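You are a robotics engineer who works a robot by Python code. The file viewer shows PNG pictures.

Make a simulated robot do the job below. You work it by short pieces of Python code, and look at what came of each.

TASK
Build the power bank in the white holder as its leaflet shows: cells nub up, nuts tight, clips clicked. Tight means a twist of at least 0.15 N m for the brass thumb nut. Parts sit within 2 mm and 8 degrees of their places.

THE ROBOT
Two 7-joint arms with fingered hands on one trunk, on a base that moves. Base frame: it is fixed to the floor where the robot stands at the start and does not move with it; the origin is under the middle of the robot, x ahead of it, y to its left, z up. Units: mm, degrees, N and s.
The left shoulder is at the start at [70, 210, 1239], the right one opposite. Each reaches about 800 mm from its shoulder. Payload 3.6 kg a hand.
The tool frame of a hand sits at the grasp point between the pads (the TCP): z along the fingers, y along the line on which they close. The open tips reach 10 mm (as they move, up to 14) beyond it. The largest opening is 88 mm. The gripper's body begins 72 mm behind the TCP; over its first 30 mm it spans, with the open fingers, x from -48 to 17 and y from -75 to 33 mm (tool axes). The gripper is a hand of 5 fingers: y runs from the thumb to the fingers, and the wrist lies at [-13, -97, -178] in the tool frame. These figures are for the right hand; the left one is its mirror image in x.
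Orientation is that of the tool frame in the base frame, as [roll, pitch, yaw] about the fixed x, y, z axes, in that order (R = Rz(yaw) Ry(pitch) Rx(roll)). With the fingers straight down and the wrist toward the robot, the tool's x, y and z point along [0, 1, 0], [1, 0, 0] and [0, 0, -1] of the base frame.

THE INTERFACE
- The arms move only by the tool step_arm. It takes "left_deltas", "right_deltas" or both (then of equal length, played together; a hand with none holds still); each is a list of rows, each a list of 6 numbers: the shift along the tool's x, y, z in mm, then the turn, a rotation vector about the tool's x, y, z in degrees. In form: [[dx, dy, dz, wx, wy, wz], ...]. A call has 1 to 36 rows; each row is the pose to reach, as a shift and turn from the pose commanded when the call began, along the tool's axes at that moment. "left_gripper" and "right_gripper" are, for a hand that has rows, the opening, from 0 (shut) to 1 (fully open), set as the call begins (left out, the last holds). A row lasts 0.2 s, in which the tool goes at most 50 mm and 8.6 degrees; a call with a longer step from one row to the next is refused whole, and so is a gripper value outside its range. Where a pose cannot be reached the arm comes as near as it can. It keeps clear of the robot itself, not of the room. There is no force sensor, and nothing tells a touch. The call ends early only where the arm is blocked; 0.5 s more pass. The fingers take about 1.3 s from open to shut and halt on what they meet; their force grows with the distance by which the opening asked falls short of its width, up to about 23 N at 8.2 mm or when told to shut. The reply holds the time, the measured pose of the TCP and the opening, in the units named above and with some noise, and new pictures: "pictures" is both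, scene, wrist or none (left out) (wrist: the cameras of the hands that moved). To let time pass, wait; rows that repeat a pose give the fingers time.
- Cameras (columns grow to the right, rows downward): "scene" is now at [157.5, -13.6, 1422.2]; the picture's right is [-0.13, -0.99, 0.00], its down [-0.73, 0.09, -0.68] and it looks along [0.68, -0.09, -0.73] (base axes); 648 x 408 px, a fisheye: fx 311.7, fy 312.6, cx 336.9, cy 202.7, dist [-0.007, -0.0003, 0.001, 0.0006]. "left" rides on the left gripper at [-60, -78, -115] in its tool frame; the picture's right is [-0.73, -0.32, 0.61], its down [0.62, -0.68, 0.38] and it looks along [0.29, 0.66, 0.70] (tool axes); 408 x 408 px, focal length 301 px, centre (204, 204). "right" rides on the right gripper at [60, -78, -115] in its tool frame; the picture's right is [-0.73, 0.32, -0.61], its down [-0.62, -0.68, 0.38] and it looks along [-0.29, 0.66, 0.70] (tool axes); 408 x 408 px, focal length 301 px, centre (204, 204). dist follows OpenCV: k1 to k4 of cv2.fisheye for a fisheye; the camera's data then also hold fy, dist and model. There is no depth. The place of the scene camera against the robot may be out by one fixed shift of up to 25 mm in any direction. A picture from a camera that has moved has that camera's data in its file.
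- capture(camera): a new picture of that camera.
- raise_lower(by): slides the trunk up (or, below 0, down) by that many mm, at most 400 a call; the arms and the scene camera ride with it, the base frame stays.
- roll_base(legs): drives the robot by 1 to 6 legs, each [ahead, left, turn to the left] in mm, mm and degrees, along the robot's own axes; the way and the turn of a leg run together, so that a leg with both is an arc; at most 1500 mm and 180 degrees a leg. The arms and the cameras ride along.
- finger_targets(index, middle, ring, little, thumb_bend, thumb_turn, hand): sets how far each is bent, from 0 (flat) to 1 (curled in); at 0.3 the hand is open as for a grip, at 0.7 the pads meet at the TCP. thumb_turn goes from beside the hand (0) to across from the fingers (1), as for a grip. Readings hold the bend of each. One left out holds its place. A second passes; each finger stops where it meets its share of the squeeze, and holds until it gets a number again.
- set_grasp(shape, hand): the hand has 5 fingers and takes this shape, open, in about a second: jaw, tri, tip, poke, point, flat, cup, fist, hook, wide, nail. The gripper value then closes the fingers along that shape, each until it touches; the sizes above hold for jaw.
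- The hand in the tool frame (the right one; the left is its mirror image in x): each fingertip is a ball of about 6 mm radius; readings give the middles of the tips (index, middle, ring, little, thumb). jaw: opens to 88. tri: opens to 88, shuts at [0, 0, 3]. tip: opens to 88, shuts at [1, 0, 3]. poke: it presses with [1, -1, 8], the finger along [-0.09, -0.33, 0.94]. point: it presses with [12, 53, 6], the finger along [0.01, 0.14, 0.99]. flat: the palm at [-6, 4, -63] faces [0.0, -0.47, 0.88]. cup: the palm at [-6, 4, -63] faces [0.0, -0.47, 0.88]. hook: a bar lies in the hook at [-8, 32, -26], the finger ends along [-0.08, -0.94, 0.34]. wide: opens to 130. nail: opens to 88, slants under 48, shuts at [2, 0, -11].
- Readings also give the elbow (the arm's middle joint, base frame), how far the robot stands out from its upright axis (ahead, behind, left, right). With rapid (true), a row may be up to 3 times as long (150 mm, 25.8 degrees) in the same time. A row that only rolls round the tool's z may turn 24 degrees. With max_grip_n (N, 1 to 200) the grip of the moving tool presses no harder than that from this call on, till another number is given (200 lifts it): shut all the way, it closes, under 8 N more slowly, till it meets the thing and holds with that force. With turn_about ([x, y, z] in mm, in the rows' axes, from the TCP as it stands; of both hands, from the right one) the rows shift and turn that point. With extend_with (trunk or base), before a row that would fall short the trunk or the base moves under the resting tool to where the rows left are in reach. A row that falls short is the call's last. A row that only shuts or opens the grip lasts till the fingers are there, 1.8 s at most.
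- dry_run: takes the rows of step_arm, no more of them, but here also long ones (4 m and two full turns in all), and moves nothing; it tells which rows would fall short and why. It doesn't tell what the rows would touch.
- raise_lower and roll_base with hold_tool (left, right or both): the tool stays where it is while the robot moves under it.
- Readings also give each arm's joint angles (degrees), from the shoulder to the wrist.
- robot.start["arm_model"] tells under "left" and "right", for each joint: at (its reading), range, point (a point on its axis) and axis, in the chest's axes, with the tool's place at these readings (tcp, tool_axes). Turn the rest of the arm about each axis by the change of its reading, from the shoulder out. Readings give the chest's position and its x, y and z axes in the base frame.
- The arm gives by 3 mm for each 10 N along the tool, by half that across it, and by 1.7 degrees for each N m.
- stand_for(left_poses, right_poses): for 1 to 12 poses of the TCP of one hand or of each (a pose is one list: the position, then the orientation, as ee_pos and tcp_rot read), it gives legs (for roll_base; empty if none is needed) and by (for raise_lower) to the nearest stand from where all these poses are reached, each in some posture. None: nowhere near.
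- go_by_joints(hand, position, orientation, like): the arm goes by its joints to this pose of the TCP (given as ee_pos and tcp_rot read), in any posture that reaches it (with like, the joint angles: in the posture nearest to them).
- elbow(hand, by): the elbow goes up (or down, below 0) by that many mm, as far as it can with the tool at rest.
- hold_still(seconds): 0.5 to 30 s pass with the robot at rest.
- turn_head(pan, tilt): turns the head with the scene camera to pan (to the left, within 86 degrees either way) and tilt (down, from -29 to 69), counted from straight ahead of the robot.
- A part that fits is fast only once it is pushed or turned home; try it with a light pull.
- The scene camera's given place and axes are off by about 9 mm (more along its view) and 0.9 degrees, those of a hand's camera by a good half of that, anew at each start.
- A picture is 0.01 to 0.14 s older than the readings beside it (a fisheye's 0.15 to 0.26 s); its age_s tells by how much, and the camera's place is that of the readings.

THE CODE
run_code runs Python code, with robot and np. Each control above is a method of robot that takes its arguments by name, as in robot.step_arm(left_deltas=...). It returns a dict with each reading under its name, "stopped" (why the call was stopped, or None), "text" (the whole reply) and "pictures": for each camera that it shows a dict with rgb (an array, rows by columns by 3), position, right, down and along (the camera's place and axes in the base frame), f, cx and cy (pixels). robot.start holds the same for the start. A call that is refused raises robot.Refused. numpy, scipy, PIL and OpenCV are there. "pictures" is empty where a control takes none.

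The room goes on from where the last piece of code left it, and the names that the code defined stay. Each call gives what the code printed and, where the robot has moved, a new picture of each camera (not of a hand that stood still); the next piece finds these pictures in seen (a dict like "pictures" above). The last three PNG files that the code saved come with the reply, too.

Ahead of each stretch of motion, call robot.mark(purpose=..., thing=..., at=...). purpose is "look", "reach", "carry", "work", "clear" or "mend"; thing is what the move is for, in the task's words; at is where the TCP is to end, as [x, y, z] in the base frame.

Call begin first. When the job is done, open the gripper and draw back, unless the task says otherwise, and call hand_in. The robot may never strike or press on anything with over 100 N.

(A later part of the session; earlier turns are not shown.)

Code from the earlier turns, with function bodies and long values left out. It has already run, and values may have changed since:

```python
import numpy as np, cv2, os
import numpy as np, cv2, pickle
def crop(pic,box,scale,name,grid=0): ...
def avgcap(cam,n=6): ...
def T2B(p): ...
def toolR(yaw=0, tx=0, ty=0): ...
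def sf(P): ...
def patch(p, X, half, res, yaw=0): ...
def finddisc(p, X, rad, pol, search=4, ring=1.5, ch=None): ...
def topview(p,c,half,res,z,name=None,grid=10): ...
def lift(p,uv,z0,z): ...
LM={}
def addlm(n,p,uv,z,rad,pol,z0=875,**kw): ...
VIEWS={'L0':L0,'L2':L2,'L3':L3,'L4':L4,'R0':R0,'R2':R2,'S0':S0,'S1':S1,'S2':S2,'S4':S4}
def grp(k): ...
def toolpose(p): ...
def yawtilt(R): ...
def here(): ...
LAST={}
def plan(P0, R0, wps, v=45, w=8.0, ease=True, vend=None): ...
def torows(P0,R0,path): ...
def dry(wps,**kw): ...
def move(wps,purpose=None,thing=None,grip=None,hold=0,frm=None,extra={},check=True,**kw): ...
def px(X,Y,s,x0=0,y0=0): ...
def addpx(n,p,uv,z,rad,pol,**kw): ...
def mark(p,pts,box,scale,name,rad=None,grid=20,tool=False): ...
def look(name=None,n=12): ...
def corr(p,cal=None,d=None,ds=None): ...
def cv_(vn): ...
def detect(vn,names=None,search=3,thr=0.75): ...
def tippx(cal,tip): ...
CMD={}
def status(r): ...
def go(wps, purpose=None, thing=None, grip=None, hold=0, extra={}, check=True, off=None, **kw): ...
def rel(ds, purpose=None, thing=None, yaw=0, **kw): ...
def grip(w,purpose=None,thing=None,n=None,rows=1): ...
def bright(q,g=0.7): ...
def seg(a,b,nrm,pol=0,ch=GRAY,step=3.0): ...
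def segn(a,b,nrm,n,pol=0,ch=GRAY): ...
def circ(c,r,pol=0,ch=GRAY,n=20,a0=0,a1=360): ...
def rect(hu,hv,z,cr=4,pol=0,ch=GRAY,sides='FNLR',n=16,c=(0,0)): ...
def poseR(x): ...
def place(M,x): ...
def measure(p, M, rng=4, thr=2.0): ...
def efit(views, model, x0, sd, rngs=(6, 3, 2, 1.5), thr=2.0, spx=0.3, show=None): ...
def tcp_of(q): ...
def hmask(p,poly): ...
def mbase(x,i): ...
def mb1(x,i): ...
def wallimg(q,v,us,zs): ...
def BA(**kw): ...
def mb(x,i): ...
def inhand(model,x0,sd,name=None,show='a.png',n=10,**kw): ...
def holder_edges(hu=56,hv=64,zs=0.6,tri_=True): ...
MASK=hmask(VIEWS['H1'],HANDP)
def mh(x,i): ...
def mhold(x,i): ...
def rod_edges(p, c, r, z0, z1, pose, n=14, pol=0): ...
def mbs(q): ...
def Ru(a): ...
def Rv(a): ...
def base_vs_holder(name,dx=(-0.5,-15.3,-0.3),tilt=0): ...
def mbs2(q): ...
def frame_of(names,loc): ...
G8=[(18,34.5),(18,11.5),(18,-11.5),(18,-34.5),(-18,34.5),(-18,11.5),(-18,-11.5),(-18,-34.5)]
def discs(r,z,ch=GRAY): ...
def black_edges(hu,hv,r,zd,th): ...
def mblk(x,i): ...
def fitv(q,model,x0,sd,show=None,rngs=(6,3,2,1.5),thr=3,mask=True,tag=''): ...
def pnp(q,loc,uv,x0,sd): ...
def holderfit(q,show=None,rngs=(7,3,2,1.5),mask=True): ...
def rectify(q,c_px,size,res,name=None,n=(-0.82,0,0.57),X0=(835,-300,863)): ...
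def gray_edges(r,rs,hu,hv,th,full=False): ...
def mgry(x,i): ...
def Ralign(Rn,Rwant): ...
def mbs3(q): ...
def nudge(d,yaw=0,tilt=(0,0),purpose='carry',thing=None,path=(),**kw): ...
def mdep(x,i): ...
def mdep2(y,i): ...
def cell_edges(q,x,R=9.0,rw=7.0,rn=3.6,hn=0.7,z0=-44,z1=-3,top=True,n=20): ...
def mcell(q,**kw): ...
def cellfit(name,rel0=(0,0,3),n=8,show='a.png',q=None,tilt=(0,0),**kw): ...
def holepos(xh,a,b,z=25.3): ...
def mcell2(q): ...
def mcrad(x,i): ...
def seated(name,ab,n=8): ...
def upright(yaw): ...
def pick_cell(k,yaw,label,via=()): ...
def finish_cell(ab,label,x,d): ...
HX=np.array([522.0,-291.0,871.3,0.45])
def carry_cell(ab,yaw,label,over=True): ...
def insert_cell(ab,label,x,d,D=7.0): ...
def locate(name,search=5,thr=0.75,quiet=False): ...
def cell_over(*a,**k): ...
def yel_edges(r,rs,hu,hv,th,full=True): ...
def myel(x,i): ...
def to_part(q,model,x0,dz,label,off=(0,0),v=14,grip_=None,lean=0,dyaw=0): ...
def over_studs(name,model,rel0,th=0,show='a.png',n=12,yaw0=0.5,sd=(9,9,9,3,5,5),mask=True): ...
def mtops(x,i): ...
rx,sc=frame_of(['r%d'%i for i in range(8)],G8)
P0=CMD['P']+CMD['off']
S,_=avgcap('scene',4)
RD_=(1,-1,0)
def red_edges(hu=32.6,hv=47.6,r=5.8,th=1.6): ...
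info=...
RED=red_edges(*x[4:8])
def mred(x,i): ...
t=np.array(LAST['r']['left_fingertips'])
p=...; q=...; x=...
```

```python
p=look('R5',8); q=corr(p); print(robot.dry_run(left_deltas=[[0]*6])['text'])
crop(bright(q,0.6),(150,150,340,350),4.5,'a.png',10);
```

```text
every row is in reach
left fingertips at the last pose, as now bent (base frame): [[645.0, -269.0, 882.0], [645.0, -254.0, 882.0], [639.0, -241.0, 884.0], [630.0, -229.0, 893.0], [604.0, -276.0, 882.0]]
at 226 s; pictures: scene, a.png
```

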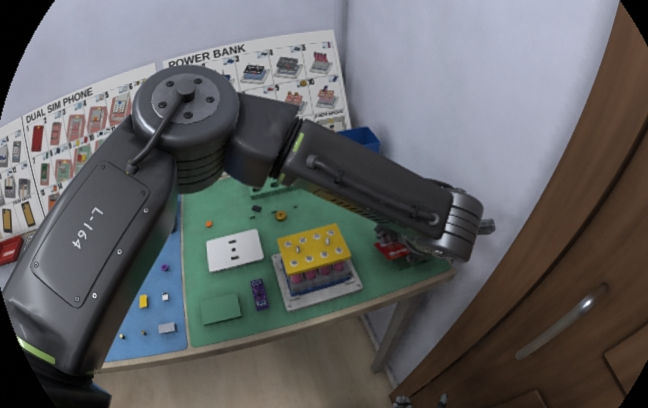

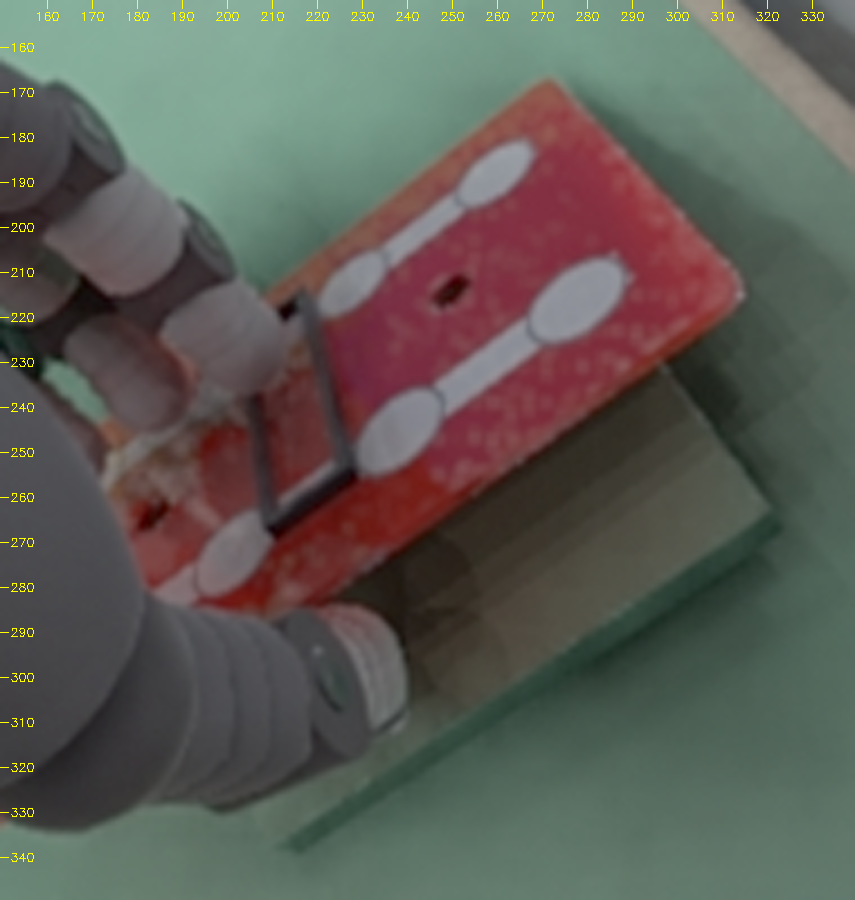

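```python
c_=lambda X,Y: px(X,Y,4.5,150,150)
x0,e=pnp(q,[(18,-34.5,0),(18,-11.5,0),(-18,-34.5,0),(-18,-11.5,0),(-18,11.5,0),(0,-23,-.5),(0,23,-.5),(32.2,-47.6,0),(-32.2,-47.6,0)],[c_(495,175),c_(352,283),c_(579,301),c_(400,431),c_(236,553),c_(450,291),c_(152,515),c_(551,78),c_(744,292)],[518,-458,880,1,0,25],[9,9,9,9,9,20]); print(x0,e)
Pn,Rn=tcp_of(q); print(Pn)
for a in (33,0,-33): print(a,(x0[:3]+poseR(x0)@[a,6,0]).round(1))
```

```text
[ 520.63892668 -457.9251806   877.11890588   -0.00618306    0.7497209    25.73215964] 0.9003396777733599
[ 509.30559686 -450.93575279  884.28560022]
33 [ 550.4 -451.8  862.9]
0 [ 520.7 -451.9  877.2]
-33 [ 490.9 -452.   891.5]
at 226 s; pictures: none, as the robot has not moved
```

```python
nudge([2,0,-5],purpose='mend',thing='red contact plate',grip=84,v=1.5,hold=2)
p=look('R6',10); q=corr(p); crop(bright(q,0.8),(130,130,408,408),3,'b.png',20)
x=fitv(q,mred,[517,-458,tcp_of(q)[0][2]-10.5,0,0,0],[8,5,5,5,3,3],rngs=(10,6,3,2,1.5),show='a.png')
```

```text
t=232.0 TCP [512.7, -450.3, 878.9] yaw/tilt [-1.08, -4.09, -0.17]  err [-0.5, 0.4, -3.2] rot [-0.14, -0.36, -0.15] open 80.0 q [101, -7, -114, 92, 66, -81, 128] 
 pose [518.06, -456.76, 868.14, -0.0, 0.35, -0.29] n 119/144 mad 0.18 sd [0.11, 0.03, 0.18] | rel TCP [5.4, -6.42, -10.71] hand yaw [-1.08, -4.09, -0.17]
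at 232 s; pictures: scene, left, b.png, a.png
```

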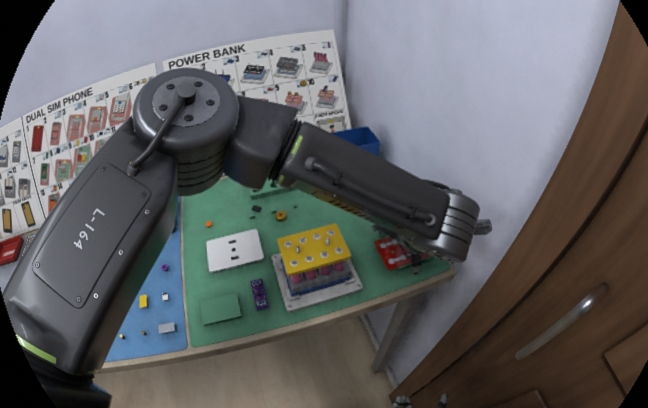

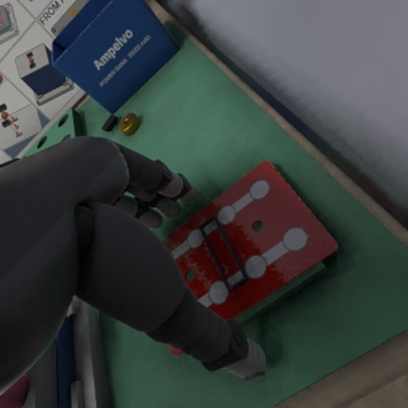

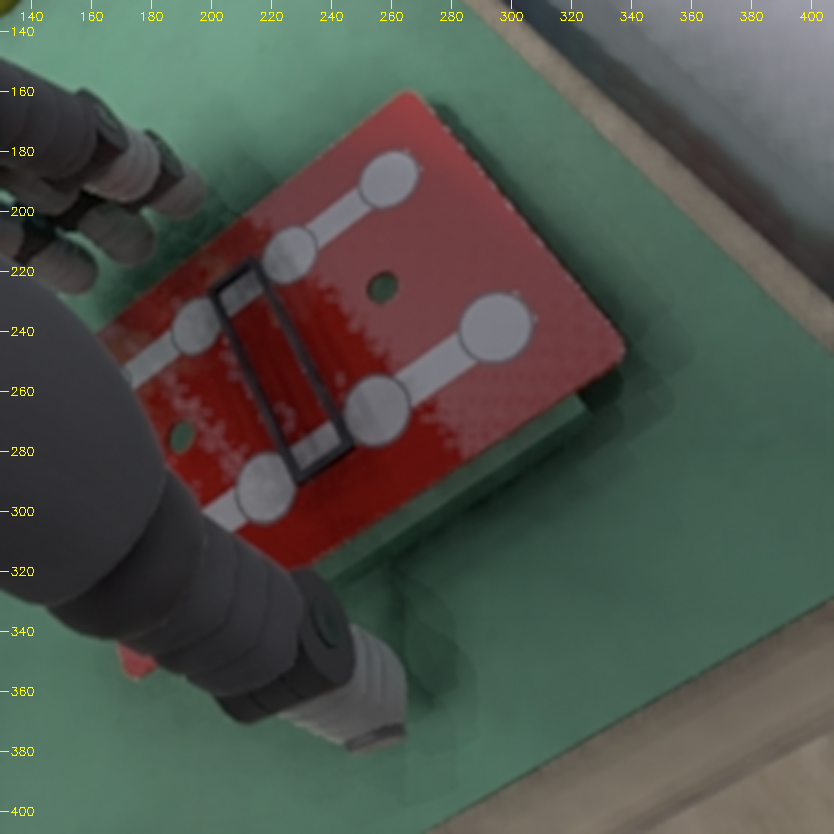

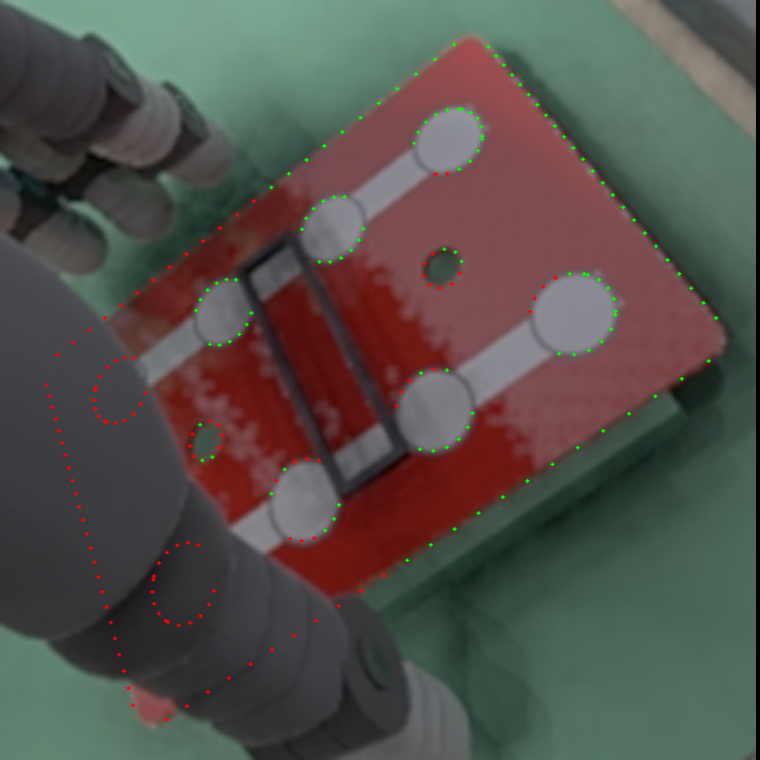

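```python
x=to_part(q,mred,x[:4],6.7,'red contact plate',off=(-3.3,5.5),lean=-3)
robot.mark(purpose='mend',thing='red contact plate',at=T2B(CMD['P']).round().tolist())
p=look('R7',8); q=corr(p); x=fitv(q,mred,np.r_[tcp_of(q)[0]+[3.3,-5.5,-6.7],0],[5,5,5,3]); dz=x[2]-tcp_of(q)[0][2]
nudge([0,0,float(np.clip(6.7+dz,-1.2,1.2))*0.7],purpose='mend',thing='red contact plate',grip=0,hold=5,extra={'max_grip_n':12}); print(LAST['r']['left_fingertips'])
p=look('R8',8); q=corr(p); x=fitv(q,mred,np.r_[tcp_of(q)[0]+[0.5,-5.5,-7.5],0,0,0],[5,5,5,3,3,3],rngs=(8,4,2,1.5),show='a.png')
```

```text
part pose [517.89, -456.76, 868.35, -0.08] n 121/144 mad 0.21 sd [0.08, 0.03, 0.11] | rel TCP [5.24, -6.42, -10.5] hand yaw [-1.08, -4.09, -0.17]
t=232.9 TCP [513.0, -451.3, 875.3] yaw/tilt [-0.03, -3.29, 0.35]  err [-2.1, 0.3, -3.0] rot [-0.43, -0.01, -0.11] open 80.0 q [102, -8, -115, 90, 68, -81, 128] 
 pose [517.01, -456.32, 868.38, -0.1] n 115/137 mad 0.20 sd [0.08, 0.03, 0.11] | rel TCP [3.99, -5.04, -6.89] hand yaw [-0.03, -3.29, 0.35]
t=235.6 TCP [513.2, -451.6, 878.6] yaw/tilt [-0.01, -3.23, 0.07]  err [-1.9, 0.0, 0.5] rot [-0.36, -0.3, -0.09] open 49.9 q [102, -8, -115, 90, 68, -81, 128] 
[[-5.6, 30.7, 3.7], [9.8, 32.3, 2.9], [23.3, 28.2, 0.1], [36.2, 28.9, -9.6], [0.1, -30.9, 3.5]]
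 pose [513.71, -456.88, 869.02, 0.82, 0.21, 0.3] n 114/138 mad 0.18 sd [0.12, 0.03, 0.21] | rel TCP [0.5, -5.25, -9.59] hand yaw [-0.01, -3.23, 0.07]
at 236 s; pictures: scene, left, a.png
```

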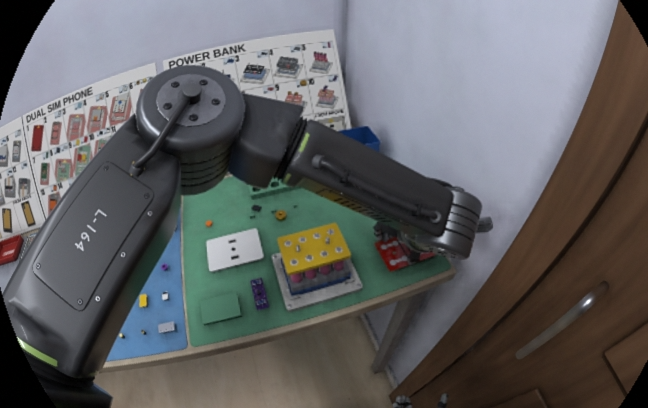

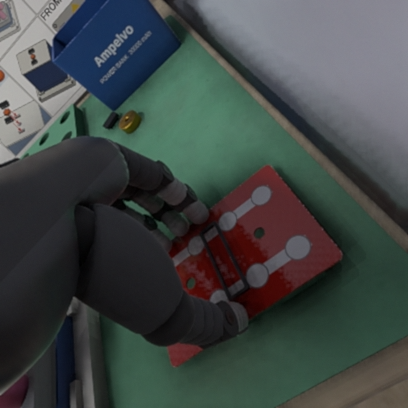

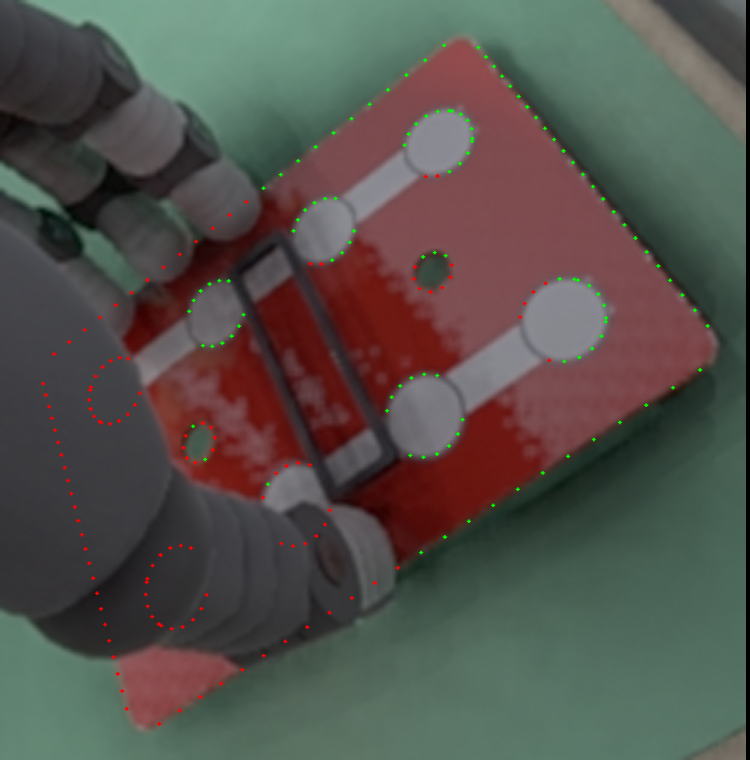

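```python
nudge([0,1,13],thing='red contact plate',v=5); print(LAST['r']['left_fingertips'])
p=look('R9',8); q=corr(p); x=fitv(q,mred,np.r_[tcp_of(q)[0]+[0.5,-5.5,-9.5],0.8,0,0],[5,5,5,3,5,5],show='a.png',rngs=(8,4,2,1.5))
```

```text
t=236.9 TCP [513.5, -450.7, 888.1] yaw/tilt [0.09, -3.38, 0.24]  err [-1.7, -0.0, -3.0] rot [-0.52, -0.13, 0.02] open 49.9 q [104, -8, -115, 91, 70, -81, 128] 
[[-4.6, 31.5, 3.9], [8.5, 34.1, 4.3], [23.3, 25.8, 0.8], [36.2, 28.9, -9.6], [0.1, -30.9, 3.5]]
 pose [514.53, -455.67, 878.58, 0.47, -0.52, 0.95] n 107/137 mad 0.23 sd [0.13, 0.03, 0.23] | rel TCP [1.07, -5.0, -9.56] hand yaw [0.09, -3.38, 0.24]
at 237 s; pictures: scene, left, a.png
```

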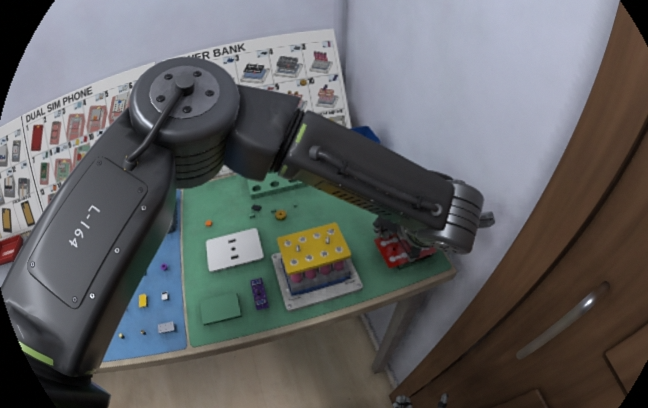

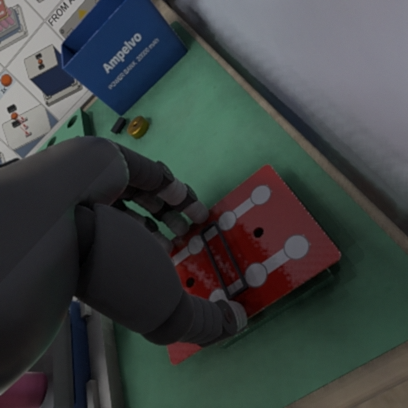

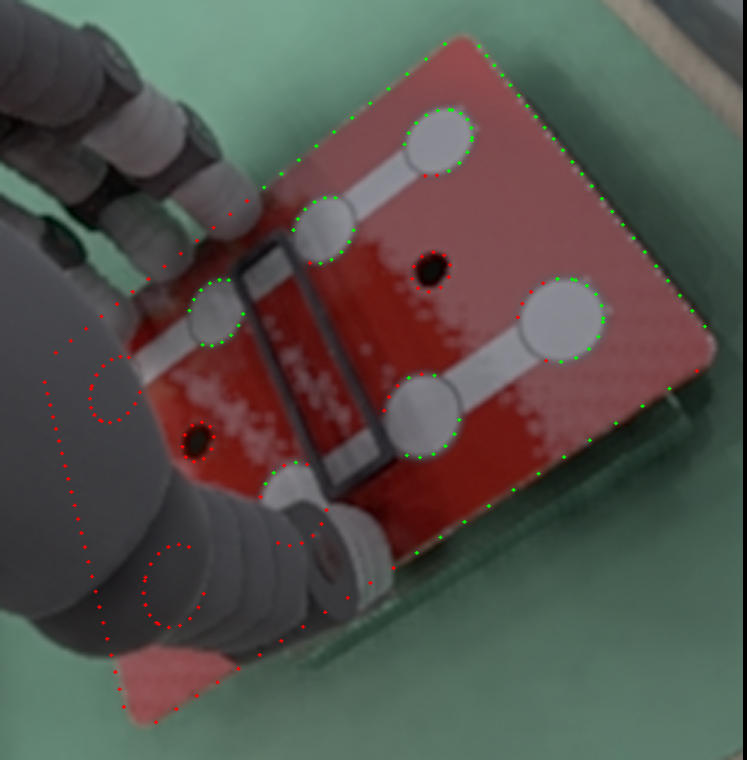

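```python
for k in ['r%d'%i for i in range(8)]+['rh0','rh1']: LM[k]['gone']=True
P0=CMD['P']+CMD['off']; Rw=Ru(0.5)@Rv(-0.6)@CMD['R']
T=np.array([HX[0]+0.2,HX[1]+4.8,970.5])
go([(P0+[0,10,35],CMD['R'],18),((517,-400,970),Rw),((521,-330,980),Rw),(T+[0,0,4],Rw,16),(T,Rw,5)],'carry','red contact plate',v=26,hold=1)
x,xh,q,d=over_studs('R10',mred,[1,-5,-9.4],1.6); print(LAST['r']['left_fingertips'])
def red2(zd,r,rh):
    o=[]
    for a,b in G8:
        o+=[circ((a,b,zd),r,-1,(0,.5,.5),6,-50,50),circ((a,b,zd),r,-1,(0,.5,.5),6,130,230)]
        if abs(b)>30: o.append(circ((a,b,zd),r,-1,(0,.5,.5),5,55 if b>0 else 235,125 if b>0 else 305))
    return np.vstack(o)
RED2=red2(0,5.6,0)
for nm,r0 in [('R9',[1,-5,-9]),('R10',[1,-5,-9])]:
    qq=corr(VIEWS[nm]); xx=fitv(qq,lambda x,i:place(red2(0,x[6],0),x[:6]),np.r_[tcp_of(qq)[0]+r0,0.5,0,0,5.6],[5,5,5,3,2,2,.5],rngs=(3,2,1.5),show='b.png')
```

```text
t=239.7 TCP [522.4, -285.9, 969.9] yaw/tilt [0.07, -2.76, -0.47]  err [-0.3, 1.1, -2.6] rot [-0.39, -0.23, -0.01] open 49.3 q [133, 14, -126, 129, 78, -70, 135] 
holder pose [522.57, -291.15, 871.36, 0.51] n 67/73 mad 0.07 sd [0.04, 0.04, 0.16] | rel TCP [0.16, -5.23, -98.53] hand yaw [0.07, -2.76, -0.47]
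part pose [524.03, -290.68, 959.67, 0.21, 1.05, 0.2] n 106/137 mad 0.27 sd [0.13, 0.03, 0.21] | rel TCP [1.62, -4.76, -10.22] hand yaw [0.07, -2.76, -0.47]
part bottom - studs centre [ 1.36 -0.05 86.71 -0.3 ] tilt [1.05 0.2 ] bottom over stud tips 5.7 top 88.3
[[-4.6, 31.5, 3.9], [8.5, 34.1, 4.3], [23.3, 25.8, 0.8], [36.2, 28.9, -9.6], [0.6, -30.2, 3.7]]
 pose [514.25, -455.92, 878.92, 0.34, -0.82, 0.63, 5.57] n 75/75 mad 0.10 sd [0.15, 0.06, 0.26] | rel TCP [0.8, -5.24, -9.22] hand yaw [0.09, -3.38, 0.24]
 pose [523.46, -291.01, 960.47, -0.06, 0.48, -0.09, 5.58] n 75/75 mad 0.10 sd [0.16, 0.06, 0.26] | rel TCP [1.05, -5.09, -9.42] hand yaw [0.07, -2.76, -0.47]
at 240 s; pictures: scene, left, a.png, b.png
```

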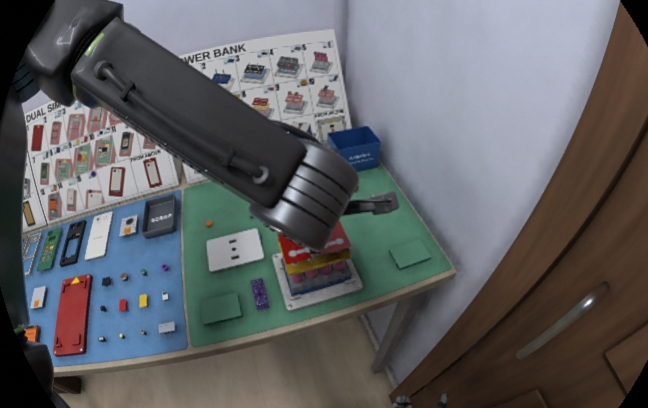

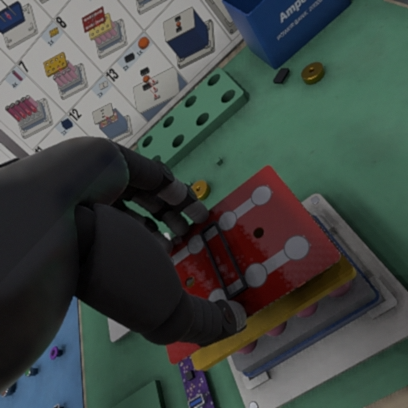

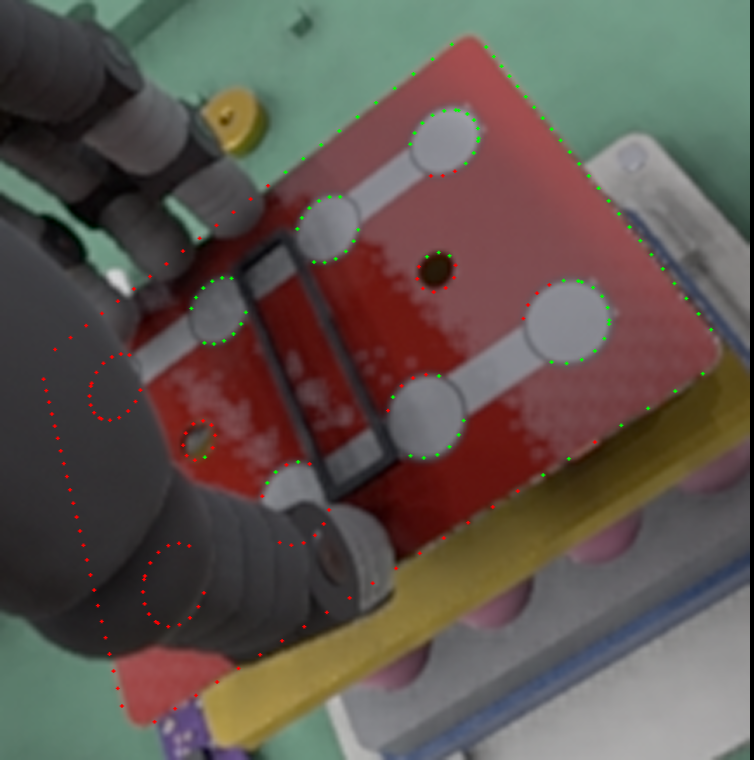

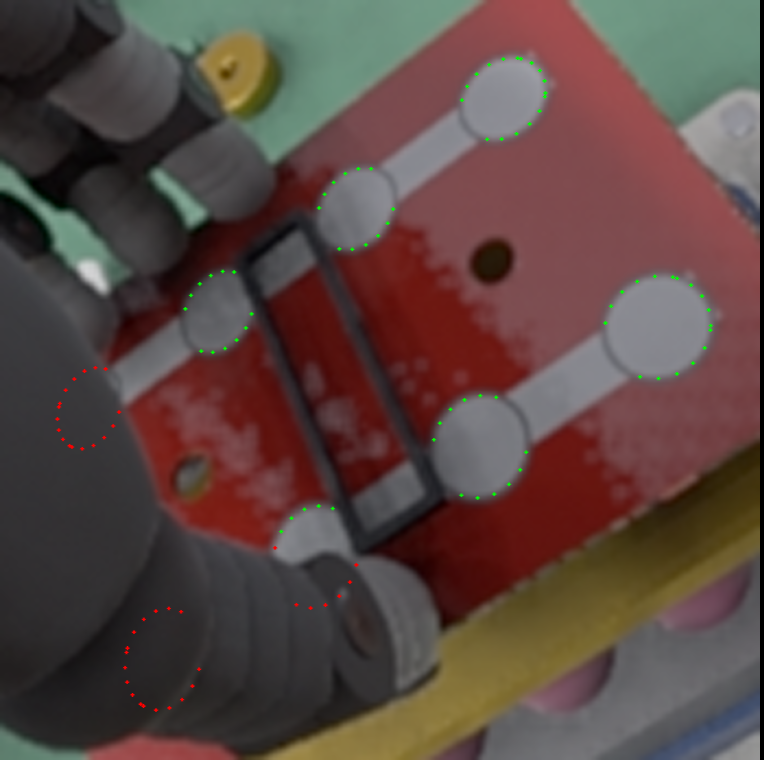

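```python
import inspect
x,xh,q,d=over_studs('R10',lambda x,i:place(RED2,x),np.array([1.05,-5.1,-9.4]),th=2,n=0,show=None)
print(x,xh,tcp_of(q)[0])
r=nudge([-0.6,0.4,-3.5],yaw=0.5,tilt=(-0.4,0),purpose='carry',thing='red plate',v=10,hold=1)
x,xh,q,d=over_studs('R11',lambda x,i:place(RED2,x),np.array([1.05,-5.1,-9.4]),th=2,show='a.png')
print(x,xh,tcp_of(q)[0])
```

```text
holder pose [522.57, -291.15, 871.36, 0.51] n 67/73 mad 0.07 sd [0.04, 0.04, 0.16] | rel TCP [0.16, -5.23, -98.53] hand yaw [0.07, -2.76, -0.47]
part pose [523.48, -291.0, 960.44, -0.07, 0.46, -0.07] n 75/75 mad 0.10 sd [0.15, 0.06, 0.24] | rel TCP [1.07, -5.08, -9.45] hand yaw [0.07, -2.76, -0.47]
part bottom - studs centre [ 0.81 -0.38 87.08 -0.59] tilt [ 0.46 -0.07] bottom over stud tips 6.1 top 89.1
[ 523.48018441 -290.99864173  960.43838682   -0.07430697    0.45531088   -0.07344885] [ 522.57098501 -291.15223193  871.35938445    0.51374544] [ 522.41176074 -285.92215003  969.89043453]
t=240.4 TCP [520.2, -285.7, 966.3] yaw/tilt [0.49, -2.76, -0.33]  err [-1.9, 0.9, -2.7] rot [0.01, -0.1, -0.09] open 49.3 q [133, 13, -126, 129, 78, -70, 136] 
holder pose [521.25, -291.23, 870.38, 0.44] n 71/77 mad 0.08 sd [0.04, 0.04, 0.14] | rel TCP [1.1, -5.55, -95.92] hand yaw [0.49, -2.76, -0.33]
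part pose [521.27, -290.72, 956.8, 0.34, 0.48, 0.01] n 75/75 mad 0.11 sd [0.15, 0.06, 0.24] | rel TCP [1.12, -5.05, -9.51] hand yaw [0.49, -2.76, -0.33]
part bottom - studs centre [-0.08 -0.03 84.41 -0.1 ] tilt [0.48 0.01] bottom over stud tips 3.4 top 86.4
[ 521.27067343 -290.72069943  956.79728222    0.34218546    0.48482104    0.01017103] [ 521.24811295 -291.22721199  870.3847656     0.43745148] [ 520.15270401 -285.67529573  966.30318875]
at 240 s; pictures: scene, a.png
```

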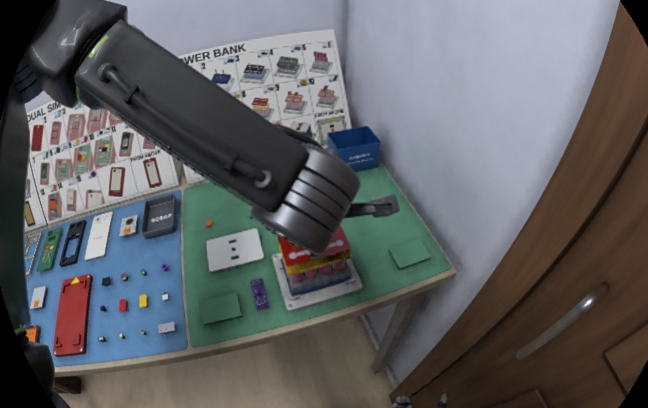

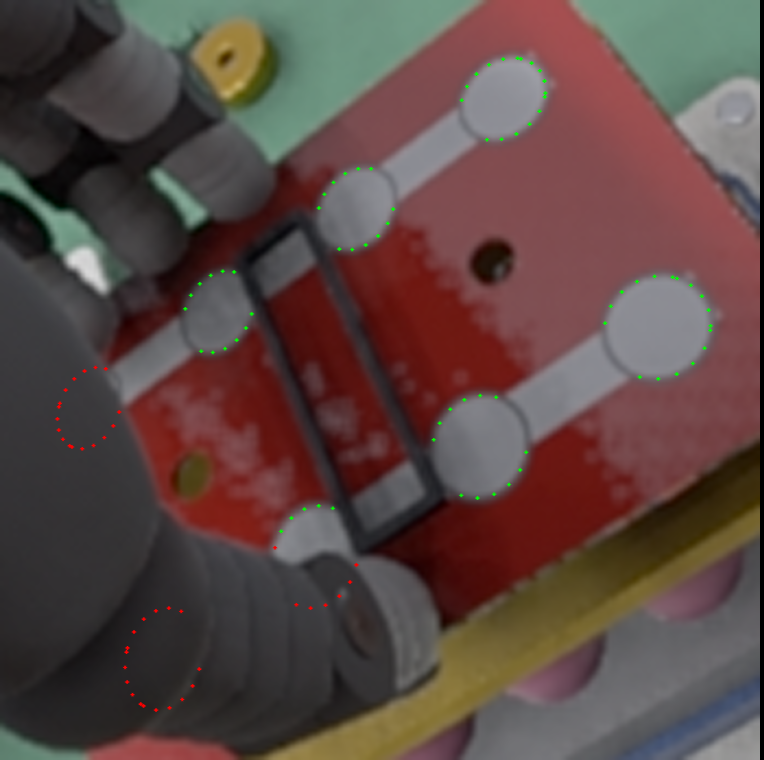

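```python
r=nudge([0.1,0,-8],purpose='carry',thing='red plate',v=8)
x,xh,q,d=over_studs('R12',lambda x,i:place(RED2,x),np.array([1.05,-5.1,-9.4]),th=2,show='a.png')
print(x,xh,tcp_of(q)[0])
```

```text
t=241.2 TCP [521.4, -285.0, 958.2] yaw/tilt [0.59, -2.8, -0.39]  err [-0.8, 1.6, -2.8] rot [-0.04, -0.16, 0.01] open 49.3 q [132, 13, -126, 129, 77, -70, 137] 
holder pose [522.6, -290.95, 870.07, 0.55] n 75/84 mad 0.09 sd [0.04, 0.03, 0.13] | rel TCP [1.25, -5.99, -88.17] hand yaw [0.59, -2.8, -0.39]
part pose [522.43, -290.14, 948.86, 0.49, 0.38, 0.02] n 75/75 mad 0.11 sd [0.15, 0.06, 0.24] | rel TCP [1.08, -5.18, -9.38] hand yaw [0.59, -2.8, -0.39]
part bottom - studs centre [-0.27  0.27 76.79 -0.06] tilt [0.38 0.02] bottom over stud tips -4.2 top 78.8
[ 522.43023492 -290.1437851   948.86228699    0.48835521    0.38233504    0.01765804] [ 522.5994887  -290.95270278  870.07224403    0.54892447] [ 521.3505106  -284.96601101  958.24216572]
at 241 s; pictures: scene, left, a.png
```

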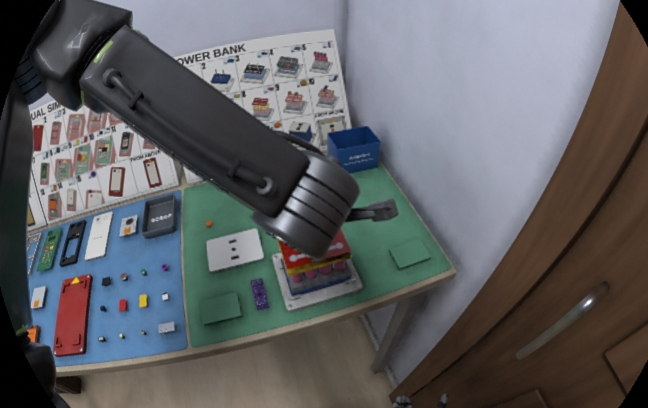

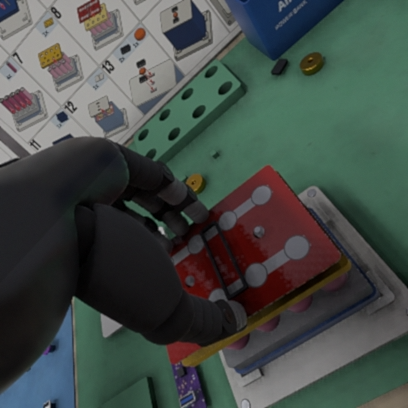

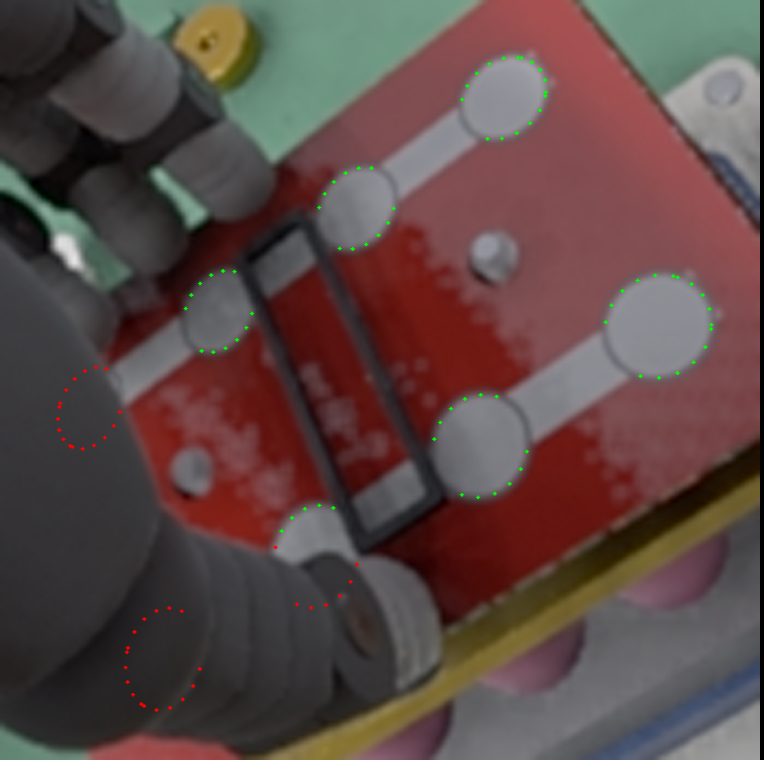

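```python
r=nudge([0.1,-0.1,-6.3],purpose='carry',thing='red plate',v=8)
x,xh,q,d=over_studs('R13',lambda x,i:place(RED2,x),np.array([1.05,-5.1,-9.4]),th=2,show='a.png')
print(x,xh,tcp_of(q)[0])
```

```text
t=241.9 TCP [521.2, -286.4, 951.1] yaw/tilt [0.47, -2.7, -0.45]  err [-1.1, 0.3, -3.6] rot [0.07, -0.21, -0.1] open 49.3 q [131, 12, -127, 128, 76, -70, 138] 
holder pose [521.84, -291.68, 869.42, 0.44] n 82/92 mad 0.09 sd [0.03, 0.03, 0.12] | rel TCP [0.64, -5.32, -81.69] hand yaw [0.47, -2.7, -0.45]
part pose [522.3, -291.46, 941.67, 0.26, 0.54, -0.09] n 75/75 mad 0.10 sd [0.14, 0.06, 0.24] | rel TCP [1.1, -5.1, -9.44] hand yaw [0.47, -2.7, -0.45]
part bottom - studs centre [ 0.36 -0.31 70.25 -0.18] tilt [ 0.54 -0.09] bottom over stud tips -10.7 top 72.2
[ 522.3009886  -291.45903949  941.67439677    0.26405581    0.53930918   -0.09383401] [ 521.83930642 -291.67766366  869.42442338    0.44188462] [ 521.20131226 -286.36031782  951.11850598]
at 242 s; pictures: scene, left, a.png
```

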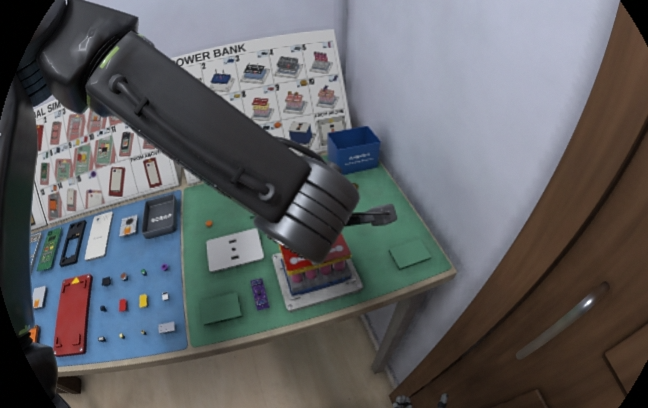

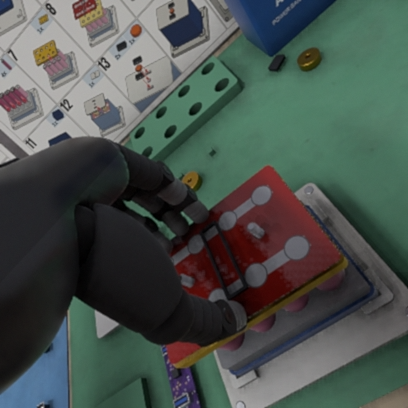

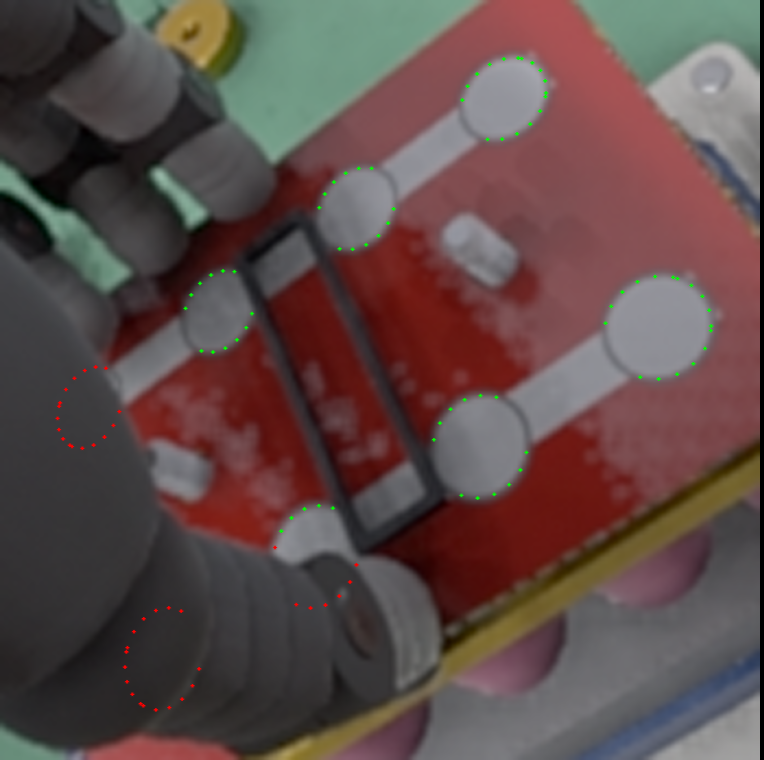

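```python
r=nudge([0,0.1,-0.4],purpose='clear',thing='red plate',v=8,grip=80,hold=3)
print(r['text'][:2500])
print({k:np.round(v,1) if not isinstance(v,dict) else v for k,v in LM.items()})
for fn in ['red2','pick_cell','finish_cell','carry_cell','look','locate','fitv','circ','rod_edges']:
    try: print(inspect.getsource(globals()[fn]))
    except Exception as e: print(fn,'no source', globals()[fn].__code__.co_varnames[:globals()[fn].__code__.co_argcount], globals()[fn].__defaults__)
print(os.listdir('.'))
```

```text
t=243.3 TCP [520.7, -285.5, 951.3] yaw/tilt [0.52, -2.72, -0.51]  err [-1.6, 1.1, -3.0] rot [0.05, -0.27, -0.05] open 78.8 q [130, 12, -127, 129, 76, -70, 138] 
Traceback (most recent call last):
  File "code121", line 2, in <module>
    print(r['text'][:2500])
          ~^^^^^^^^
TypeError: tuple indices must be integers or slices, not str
at 243 s; pictures: scene, left
```

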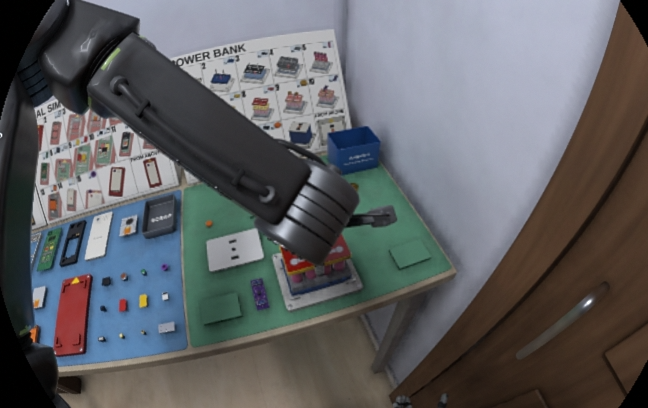

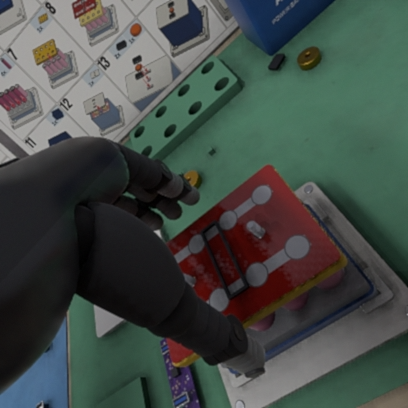

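```python
x,xh,q,d=over_studs('R14',lambda x,i:place(RED2,x),np.array([1.05,-5.1,-9.4]),th=2,show='a.png')
print(LAST['r']['text'][:2500])
print({k:np.round(v,1) if not isinstance(v,dict) else v for k,v in LM.items()})
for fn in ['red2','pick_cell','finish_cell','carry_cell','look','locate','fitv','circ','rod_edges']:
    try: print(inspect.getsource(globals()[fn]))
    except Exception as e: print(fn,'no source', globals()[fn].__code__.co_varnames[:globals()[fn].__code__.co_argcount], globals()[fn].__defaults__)
print(os.listdir('.'))
```

```text
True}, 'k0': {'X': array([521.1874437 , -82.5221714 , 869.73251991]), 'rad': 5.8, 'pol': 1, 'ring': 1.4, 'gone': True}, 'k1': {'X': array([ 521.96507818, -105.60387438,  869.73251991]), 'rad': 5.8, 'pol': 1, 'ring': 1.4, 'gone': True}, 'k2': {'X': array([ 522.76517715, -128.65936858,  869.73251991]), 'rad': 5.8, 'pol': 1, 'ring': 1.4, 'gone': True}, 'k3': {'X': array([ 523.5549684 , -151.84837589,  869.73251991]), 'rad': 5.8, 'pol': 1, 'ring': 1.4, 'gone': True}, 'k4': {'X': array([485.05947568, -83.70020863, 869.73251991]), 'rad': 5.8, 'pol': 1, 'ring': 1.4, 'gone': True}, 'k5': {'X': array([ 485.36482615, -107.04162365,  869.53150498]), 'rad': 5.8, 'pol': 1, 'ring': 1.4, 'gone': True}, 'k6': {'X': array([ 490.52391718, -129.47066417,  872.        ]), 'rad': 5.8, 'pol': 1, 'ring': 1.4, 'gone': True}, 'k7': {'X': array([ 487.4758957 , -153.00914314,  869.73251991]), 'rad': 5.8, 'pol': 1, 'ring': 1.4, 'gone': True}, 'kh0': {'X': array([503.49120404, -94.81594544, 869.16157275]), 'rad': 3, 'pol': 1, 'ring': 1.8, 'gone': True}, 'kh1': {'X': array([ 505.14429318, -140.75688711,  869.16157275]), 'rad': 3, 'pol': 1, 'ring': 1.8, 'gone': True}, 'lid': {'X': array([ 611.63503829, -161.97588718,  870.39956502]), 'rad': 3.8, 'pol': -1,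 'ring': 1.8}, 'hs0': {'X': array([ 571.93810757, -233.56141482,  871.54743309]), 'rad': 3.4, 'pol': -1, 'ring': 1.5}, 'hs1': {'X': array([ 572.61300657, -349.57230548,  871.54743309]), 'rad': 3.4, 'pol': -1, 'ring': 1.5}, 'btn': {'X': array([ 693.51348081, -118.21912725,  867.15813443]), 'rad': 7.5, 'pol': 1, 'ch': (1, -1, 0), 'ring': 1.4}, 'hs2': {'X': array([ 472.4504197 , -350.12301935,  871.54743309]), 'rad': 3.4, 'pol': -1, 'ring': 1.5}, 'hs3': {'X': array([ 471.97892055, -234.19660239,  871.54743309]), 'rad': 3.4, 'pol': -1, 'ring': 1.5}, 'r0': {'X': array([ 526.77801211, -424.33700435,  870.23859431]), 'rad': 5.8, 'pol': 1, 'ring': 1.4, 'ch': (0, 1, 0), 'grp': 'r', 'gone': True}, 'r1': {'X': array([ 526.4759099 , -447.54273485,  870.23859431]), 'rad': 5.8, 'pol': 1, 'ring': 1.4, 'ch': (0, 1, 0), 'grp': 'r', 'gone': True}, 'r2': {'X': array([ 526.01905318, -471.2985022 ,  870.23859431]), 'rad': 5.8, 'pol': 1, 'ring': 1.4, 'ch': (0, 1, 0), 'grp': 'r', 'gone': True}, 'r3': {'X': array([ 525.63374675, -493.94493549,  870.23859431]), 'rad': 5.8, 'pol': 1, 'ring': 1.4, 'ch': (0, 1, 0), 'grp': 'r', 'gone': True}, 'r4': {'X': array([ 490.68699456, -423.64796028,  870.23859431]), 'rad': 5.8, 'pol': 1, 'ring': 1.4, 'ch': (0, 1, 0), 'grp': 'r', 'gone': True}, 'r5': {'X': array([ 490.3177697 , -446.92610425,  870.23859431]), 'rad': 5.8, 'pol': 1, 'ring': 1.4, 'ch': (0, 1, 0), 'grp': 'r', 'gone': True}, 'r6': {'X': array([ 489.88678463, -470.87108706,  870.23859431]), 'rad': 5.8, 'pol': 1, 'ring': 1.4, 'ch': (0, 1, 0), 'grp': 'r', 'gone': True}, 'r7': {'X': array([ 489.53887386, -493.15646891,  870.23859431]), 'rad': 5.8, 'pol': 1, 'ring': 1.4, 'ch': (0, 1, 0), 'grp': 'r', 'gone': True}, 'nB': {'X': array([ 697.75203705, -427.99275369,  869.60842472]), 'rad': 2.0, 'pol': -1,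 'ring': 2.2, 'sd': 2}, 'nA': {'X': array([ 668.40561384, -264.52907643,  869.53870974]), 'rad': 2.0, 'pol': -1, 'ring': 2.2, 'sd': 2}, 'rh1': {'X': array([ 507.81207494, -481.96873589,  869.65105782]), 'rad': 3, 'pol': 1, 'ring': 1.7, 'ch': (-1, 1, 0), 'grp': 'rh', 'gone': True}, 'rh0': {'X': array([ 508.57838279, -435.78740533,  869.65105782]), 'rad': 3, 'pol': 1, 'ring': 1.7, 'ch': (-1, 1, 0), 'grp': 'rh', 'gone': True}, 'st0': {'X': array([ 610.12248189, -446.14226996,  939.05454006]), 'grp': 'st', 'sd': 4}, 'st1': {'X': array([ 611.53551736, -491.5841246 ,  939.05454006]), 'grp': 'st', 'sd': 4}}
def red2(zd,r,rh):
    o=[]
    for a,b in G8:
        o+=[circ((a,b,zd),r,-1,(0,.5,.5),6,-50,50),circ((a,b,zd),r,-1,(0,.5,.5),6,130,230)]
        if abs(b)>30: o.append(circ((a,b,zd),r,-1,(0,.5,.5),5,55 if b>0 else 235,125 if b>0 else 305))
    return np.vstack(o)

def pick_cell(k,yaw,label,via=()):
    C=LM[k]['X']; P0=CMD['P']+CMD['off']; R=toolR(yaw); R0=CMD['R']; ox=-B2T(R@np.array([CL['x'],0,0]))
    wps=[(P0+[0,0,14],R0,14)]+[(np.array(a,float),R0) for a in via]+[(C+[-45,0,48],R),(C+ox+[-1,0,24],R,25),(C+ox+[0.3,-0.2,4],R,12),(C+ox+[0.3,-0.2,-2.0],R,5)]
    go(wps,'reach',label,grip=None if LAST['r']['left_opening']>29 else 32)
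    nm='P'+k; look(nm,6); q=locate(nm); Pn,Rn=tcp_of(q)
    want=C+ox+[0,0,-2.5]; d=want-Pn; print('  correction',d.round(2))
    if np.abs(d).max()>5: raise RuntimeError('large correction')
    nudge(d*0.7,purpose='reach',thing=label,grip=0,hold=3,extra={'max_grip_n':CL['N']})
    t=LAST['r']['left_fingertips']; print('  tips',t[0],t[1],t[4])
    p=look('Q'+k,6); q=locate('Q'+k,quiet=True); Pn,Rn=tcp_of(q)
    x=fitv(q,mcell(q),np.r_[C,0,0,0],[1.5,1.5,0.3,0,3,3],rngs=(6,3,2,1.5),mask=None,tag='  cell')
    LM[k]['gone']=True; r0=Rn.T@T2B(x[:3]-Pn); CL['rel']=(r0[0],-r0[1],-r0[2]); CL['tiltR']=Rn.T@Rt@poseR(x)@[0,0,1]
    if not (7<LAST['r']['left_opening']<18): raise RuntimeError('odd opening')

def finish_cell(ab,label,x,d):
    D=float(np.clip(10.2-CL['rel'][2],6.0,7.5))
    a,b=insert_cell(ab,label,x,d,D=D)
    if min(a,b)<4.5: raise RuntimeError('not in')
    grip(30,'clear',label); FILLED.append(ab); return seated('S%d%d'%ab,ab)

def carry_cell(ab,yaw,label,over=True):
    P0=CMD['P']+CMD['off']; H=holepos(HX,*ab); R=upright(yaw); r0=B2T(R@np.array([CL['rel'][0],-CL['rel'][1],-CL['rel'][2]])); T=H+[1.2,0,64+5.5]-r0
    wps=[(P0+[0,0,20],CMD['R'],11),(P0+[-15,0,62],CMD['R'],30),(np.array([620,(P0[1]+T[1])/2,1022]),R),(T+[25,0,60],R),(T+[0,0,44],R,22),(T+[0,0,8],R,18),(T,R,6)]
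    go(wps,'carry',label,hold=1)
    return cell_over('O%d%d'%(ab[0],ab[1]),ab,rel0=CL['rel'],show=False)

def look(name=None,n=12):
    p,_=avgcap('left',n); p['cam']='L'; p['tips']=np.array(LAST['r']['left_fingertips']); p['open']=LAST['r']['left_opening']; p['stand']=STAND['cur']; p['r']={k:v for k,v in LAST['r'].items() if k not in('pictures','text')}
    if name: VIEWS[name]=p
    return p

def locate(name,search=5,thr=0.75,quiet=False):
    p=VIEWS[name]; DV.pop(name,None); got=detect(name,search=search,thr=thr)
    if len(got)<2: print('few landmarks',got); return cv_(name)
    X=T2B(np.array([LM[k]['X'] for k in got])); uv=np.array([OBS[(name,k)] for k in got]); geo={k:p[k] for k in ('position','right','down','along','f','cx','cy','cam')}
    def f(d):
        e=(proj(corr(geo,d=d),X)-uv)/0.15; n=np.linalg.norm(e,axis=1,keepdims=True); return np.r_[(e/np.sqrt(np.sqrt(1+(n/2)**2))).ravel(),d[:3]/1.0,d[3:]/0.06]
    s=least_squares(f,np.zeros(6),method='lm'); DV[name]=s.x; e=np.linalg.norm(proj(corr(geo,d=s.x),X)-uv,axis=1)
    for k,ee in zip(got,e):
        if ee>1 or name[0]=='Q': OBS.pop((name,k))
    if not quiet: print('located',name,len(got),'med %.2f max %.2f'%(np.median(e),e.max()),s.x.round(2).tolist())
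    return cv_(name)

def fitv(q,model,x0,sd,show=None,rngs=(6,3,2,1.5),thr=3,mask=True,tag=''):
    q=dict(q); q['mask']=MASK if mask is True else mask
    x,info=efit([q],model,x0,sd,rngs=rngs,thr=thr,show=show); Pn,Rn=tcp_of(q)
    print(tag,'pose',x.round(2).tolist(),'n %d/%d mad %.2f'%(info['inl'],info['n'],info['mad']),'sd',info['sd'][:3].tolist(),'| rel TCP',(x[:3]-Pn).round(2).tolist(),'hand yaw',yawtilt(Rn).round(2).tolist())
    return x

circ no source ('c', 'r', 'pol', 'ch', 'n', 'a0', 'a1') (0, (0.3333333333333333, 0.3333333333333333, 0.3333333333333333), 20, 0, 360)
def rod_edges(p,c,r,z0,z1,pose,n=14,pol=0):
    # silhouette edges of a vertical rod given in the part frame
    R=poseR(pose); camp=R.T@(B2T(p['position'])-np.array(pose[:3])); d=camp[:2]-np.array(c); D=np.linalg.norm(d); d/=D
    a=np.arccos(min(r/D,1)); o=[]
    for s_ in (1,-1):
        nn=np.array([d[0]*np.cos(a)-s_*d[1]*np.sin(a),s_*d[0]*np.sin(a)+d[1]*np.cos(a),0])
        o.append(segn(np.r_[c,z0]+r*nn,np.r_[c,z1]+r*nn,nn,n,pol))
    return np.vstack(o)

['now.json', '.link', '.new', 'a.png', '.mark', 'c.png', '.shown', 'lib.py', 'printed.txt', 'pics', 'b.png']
at 243 s; pictures: a.png
```

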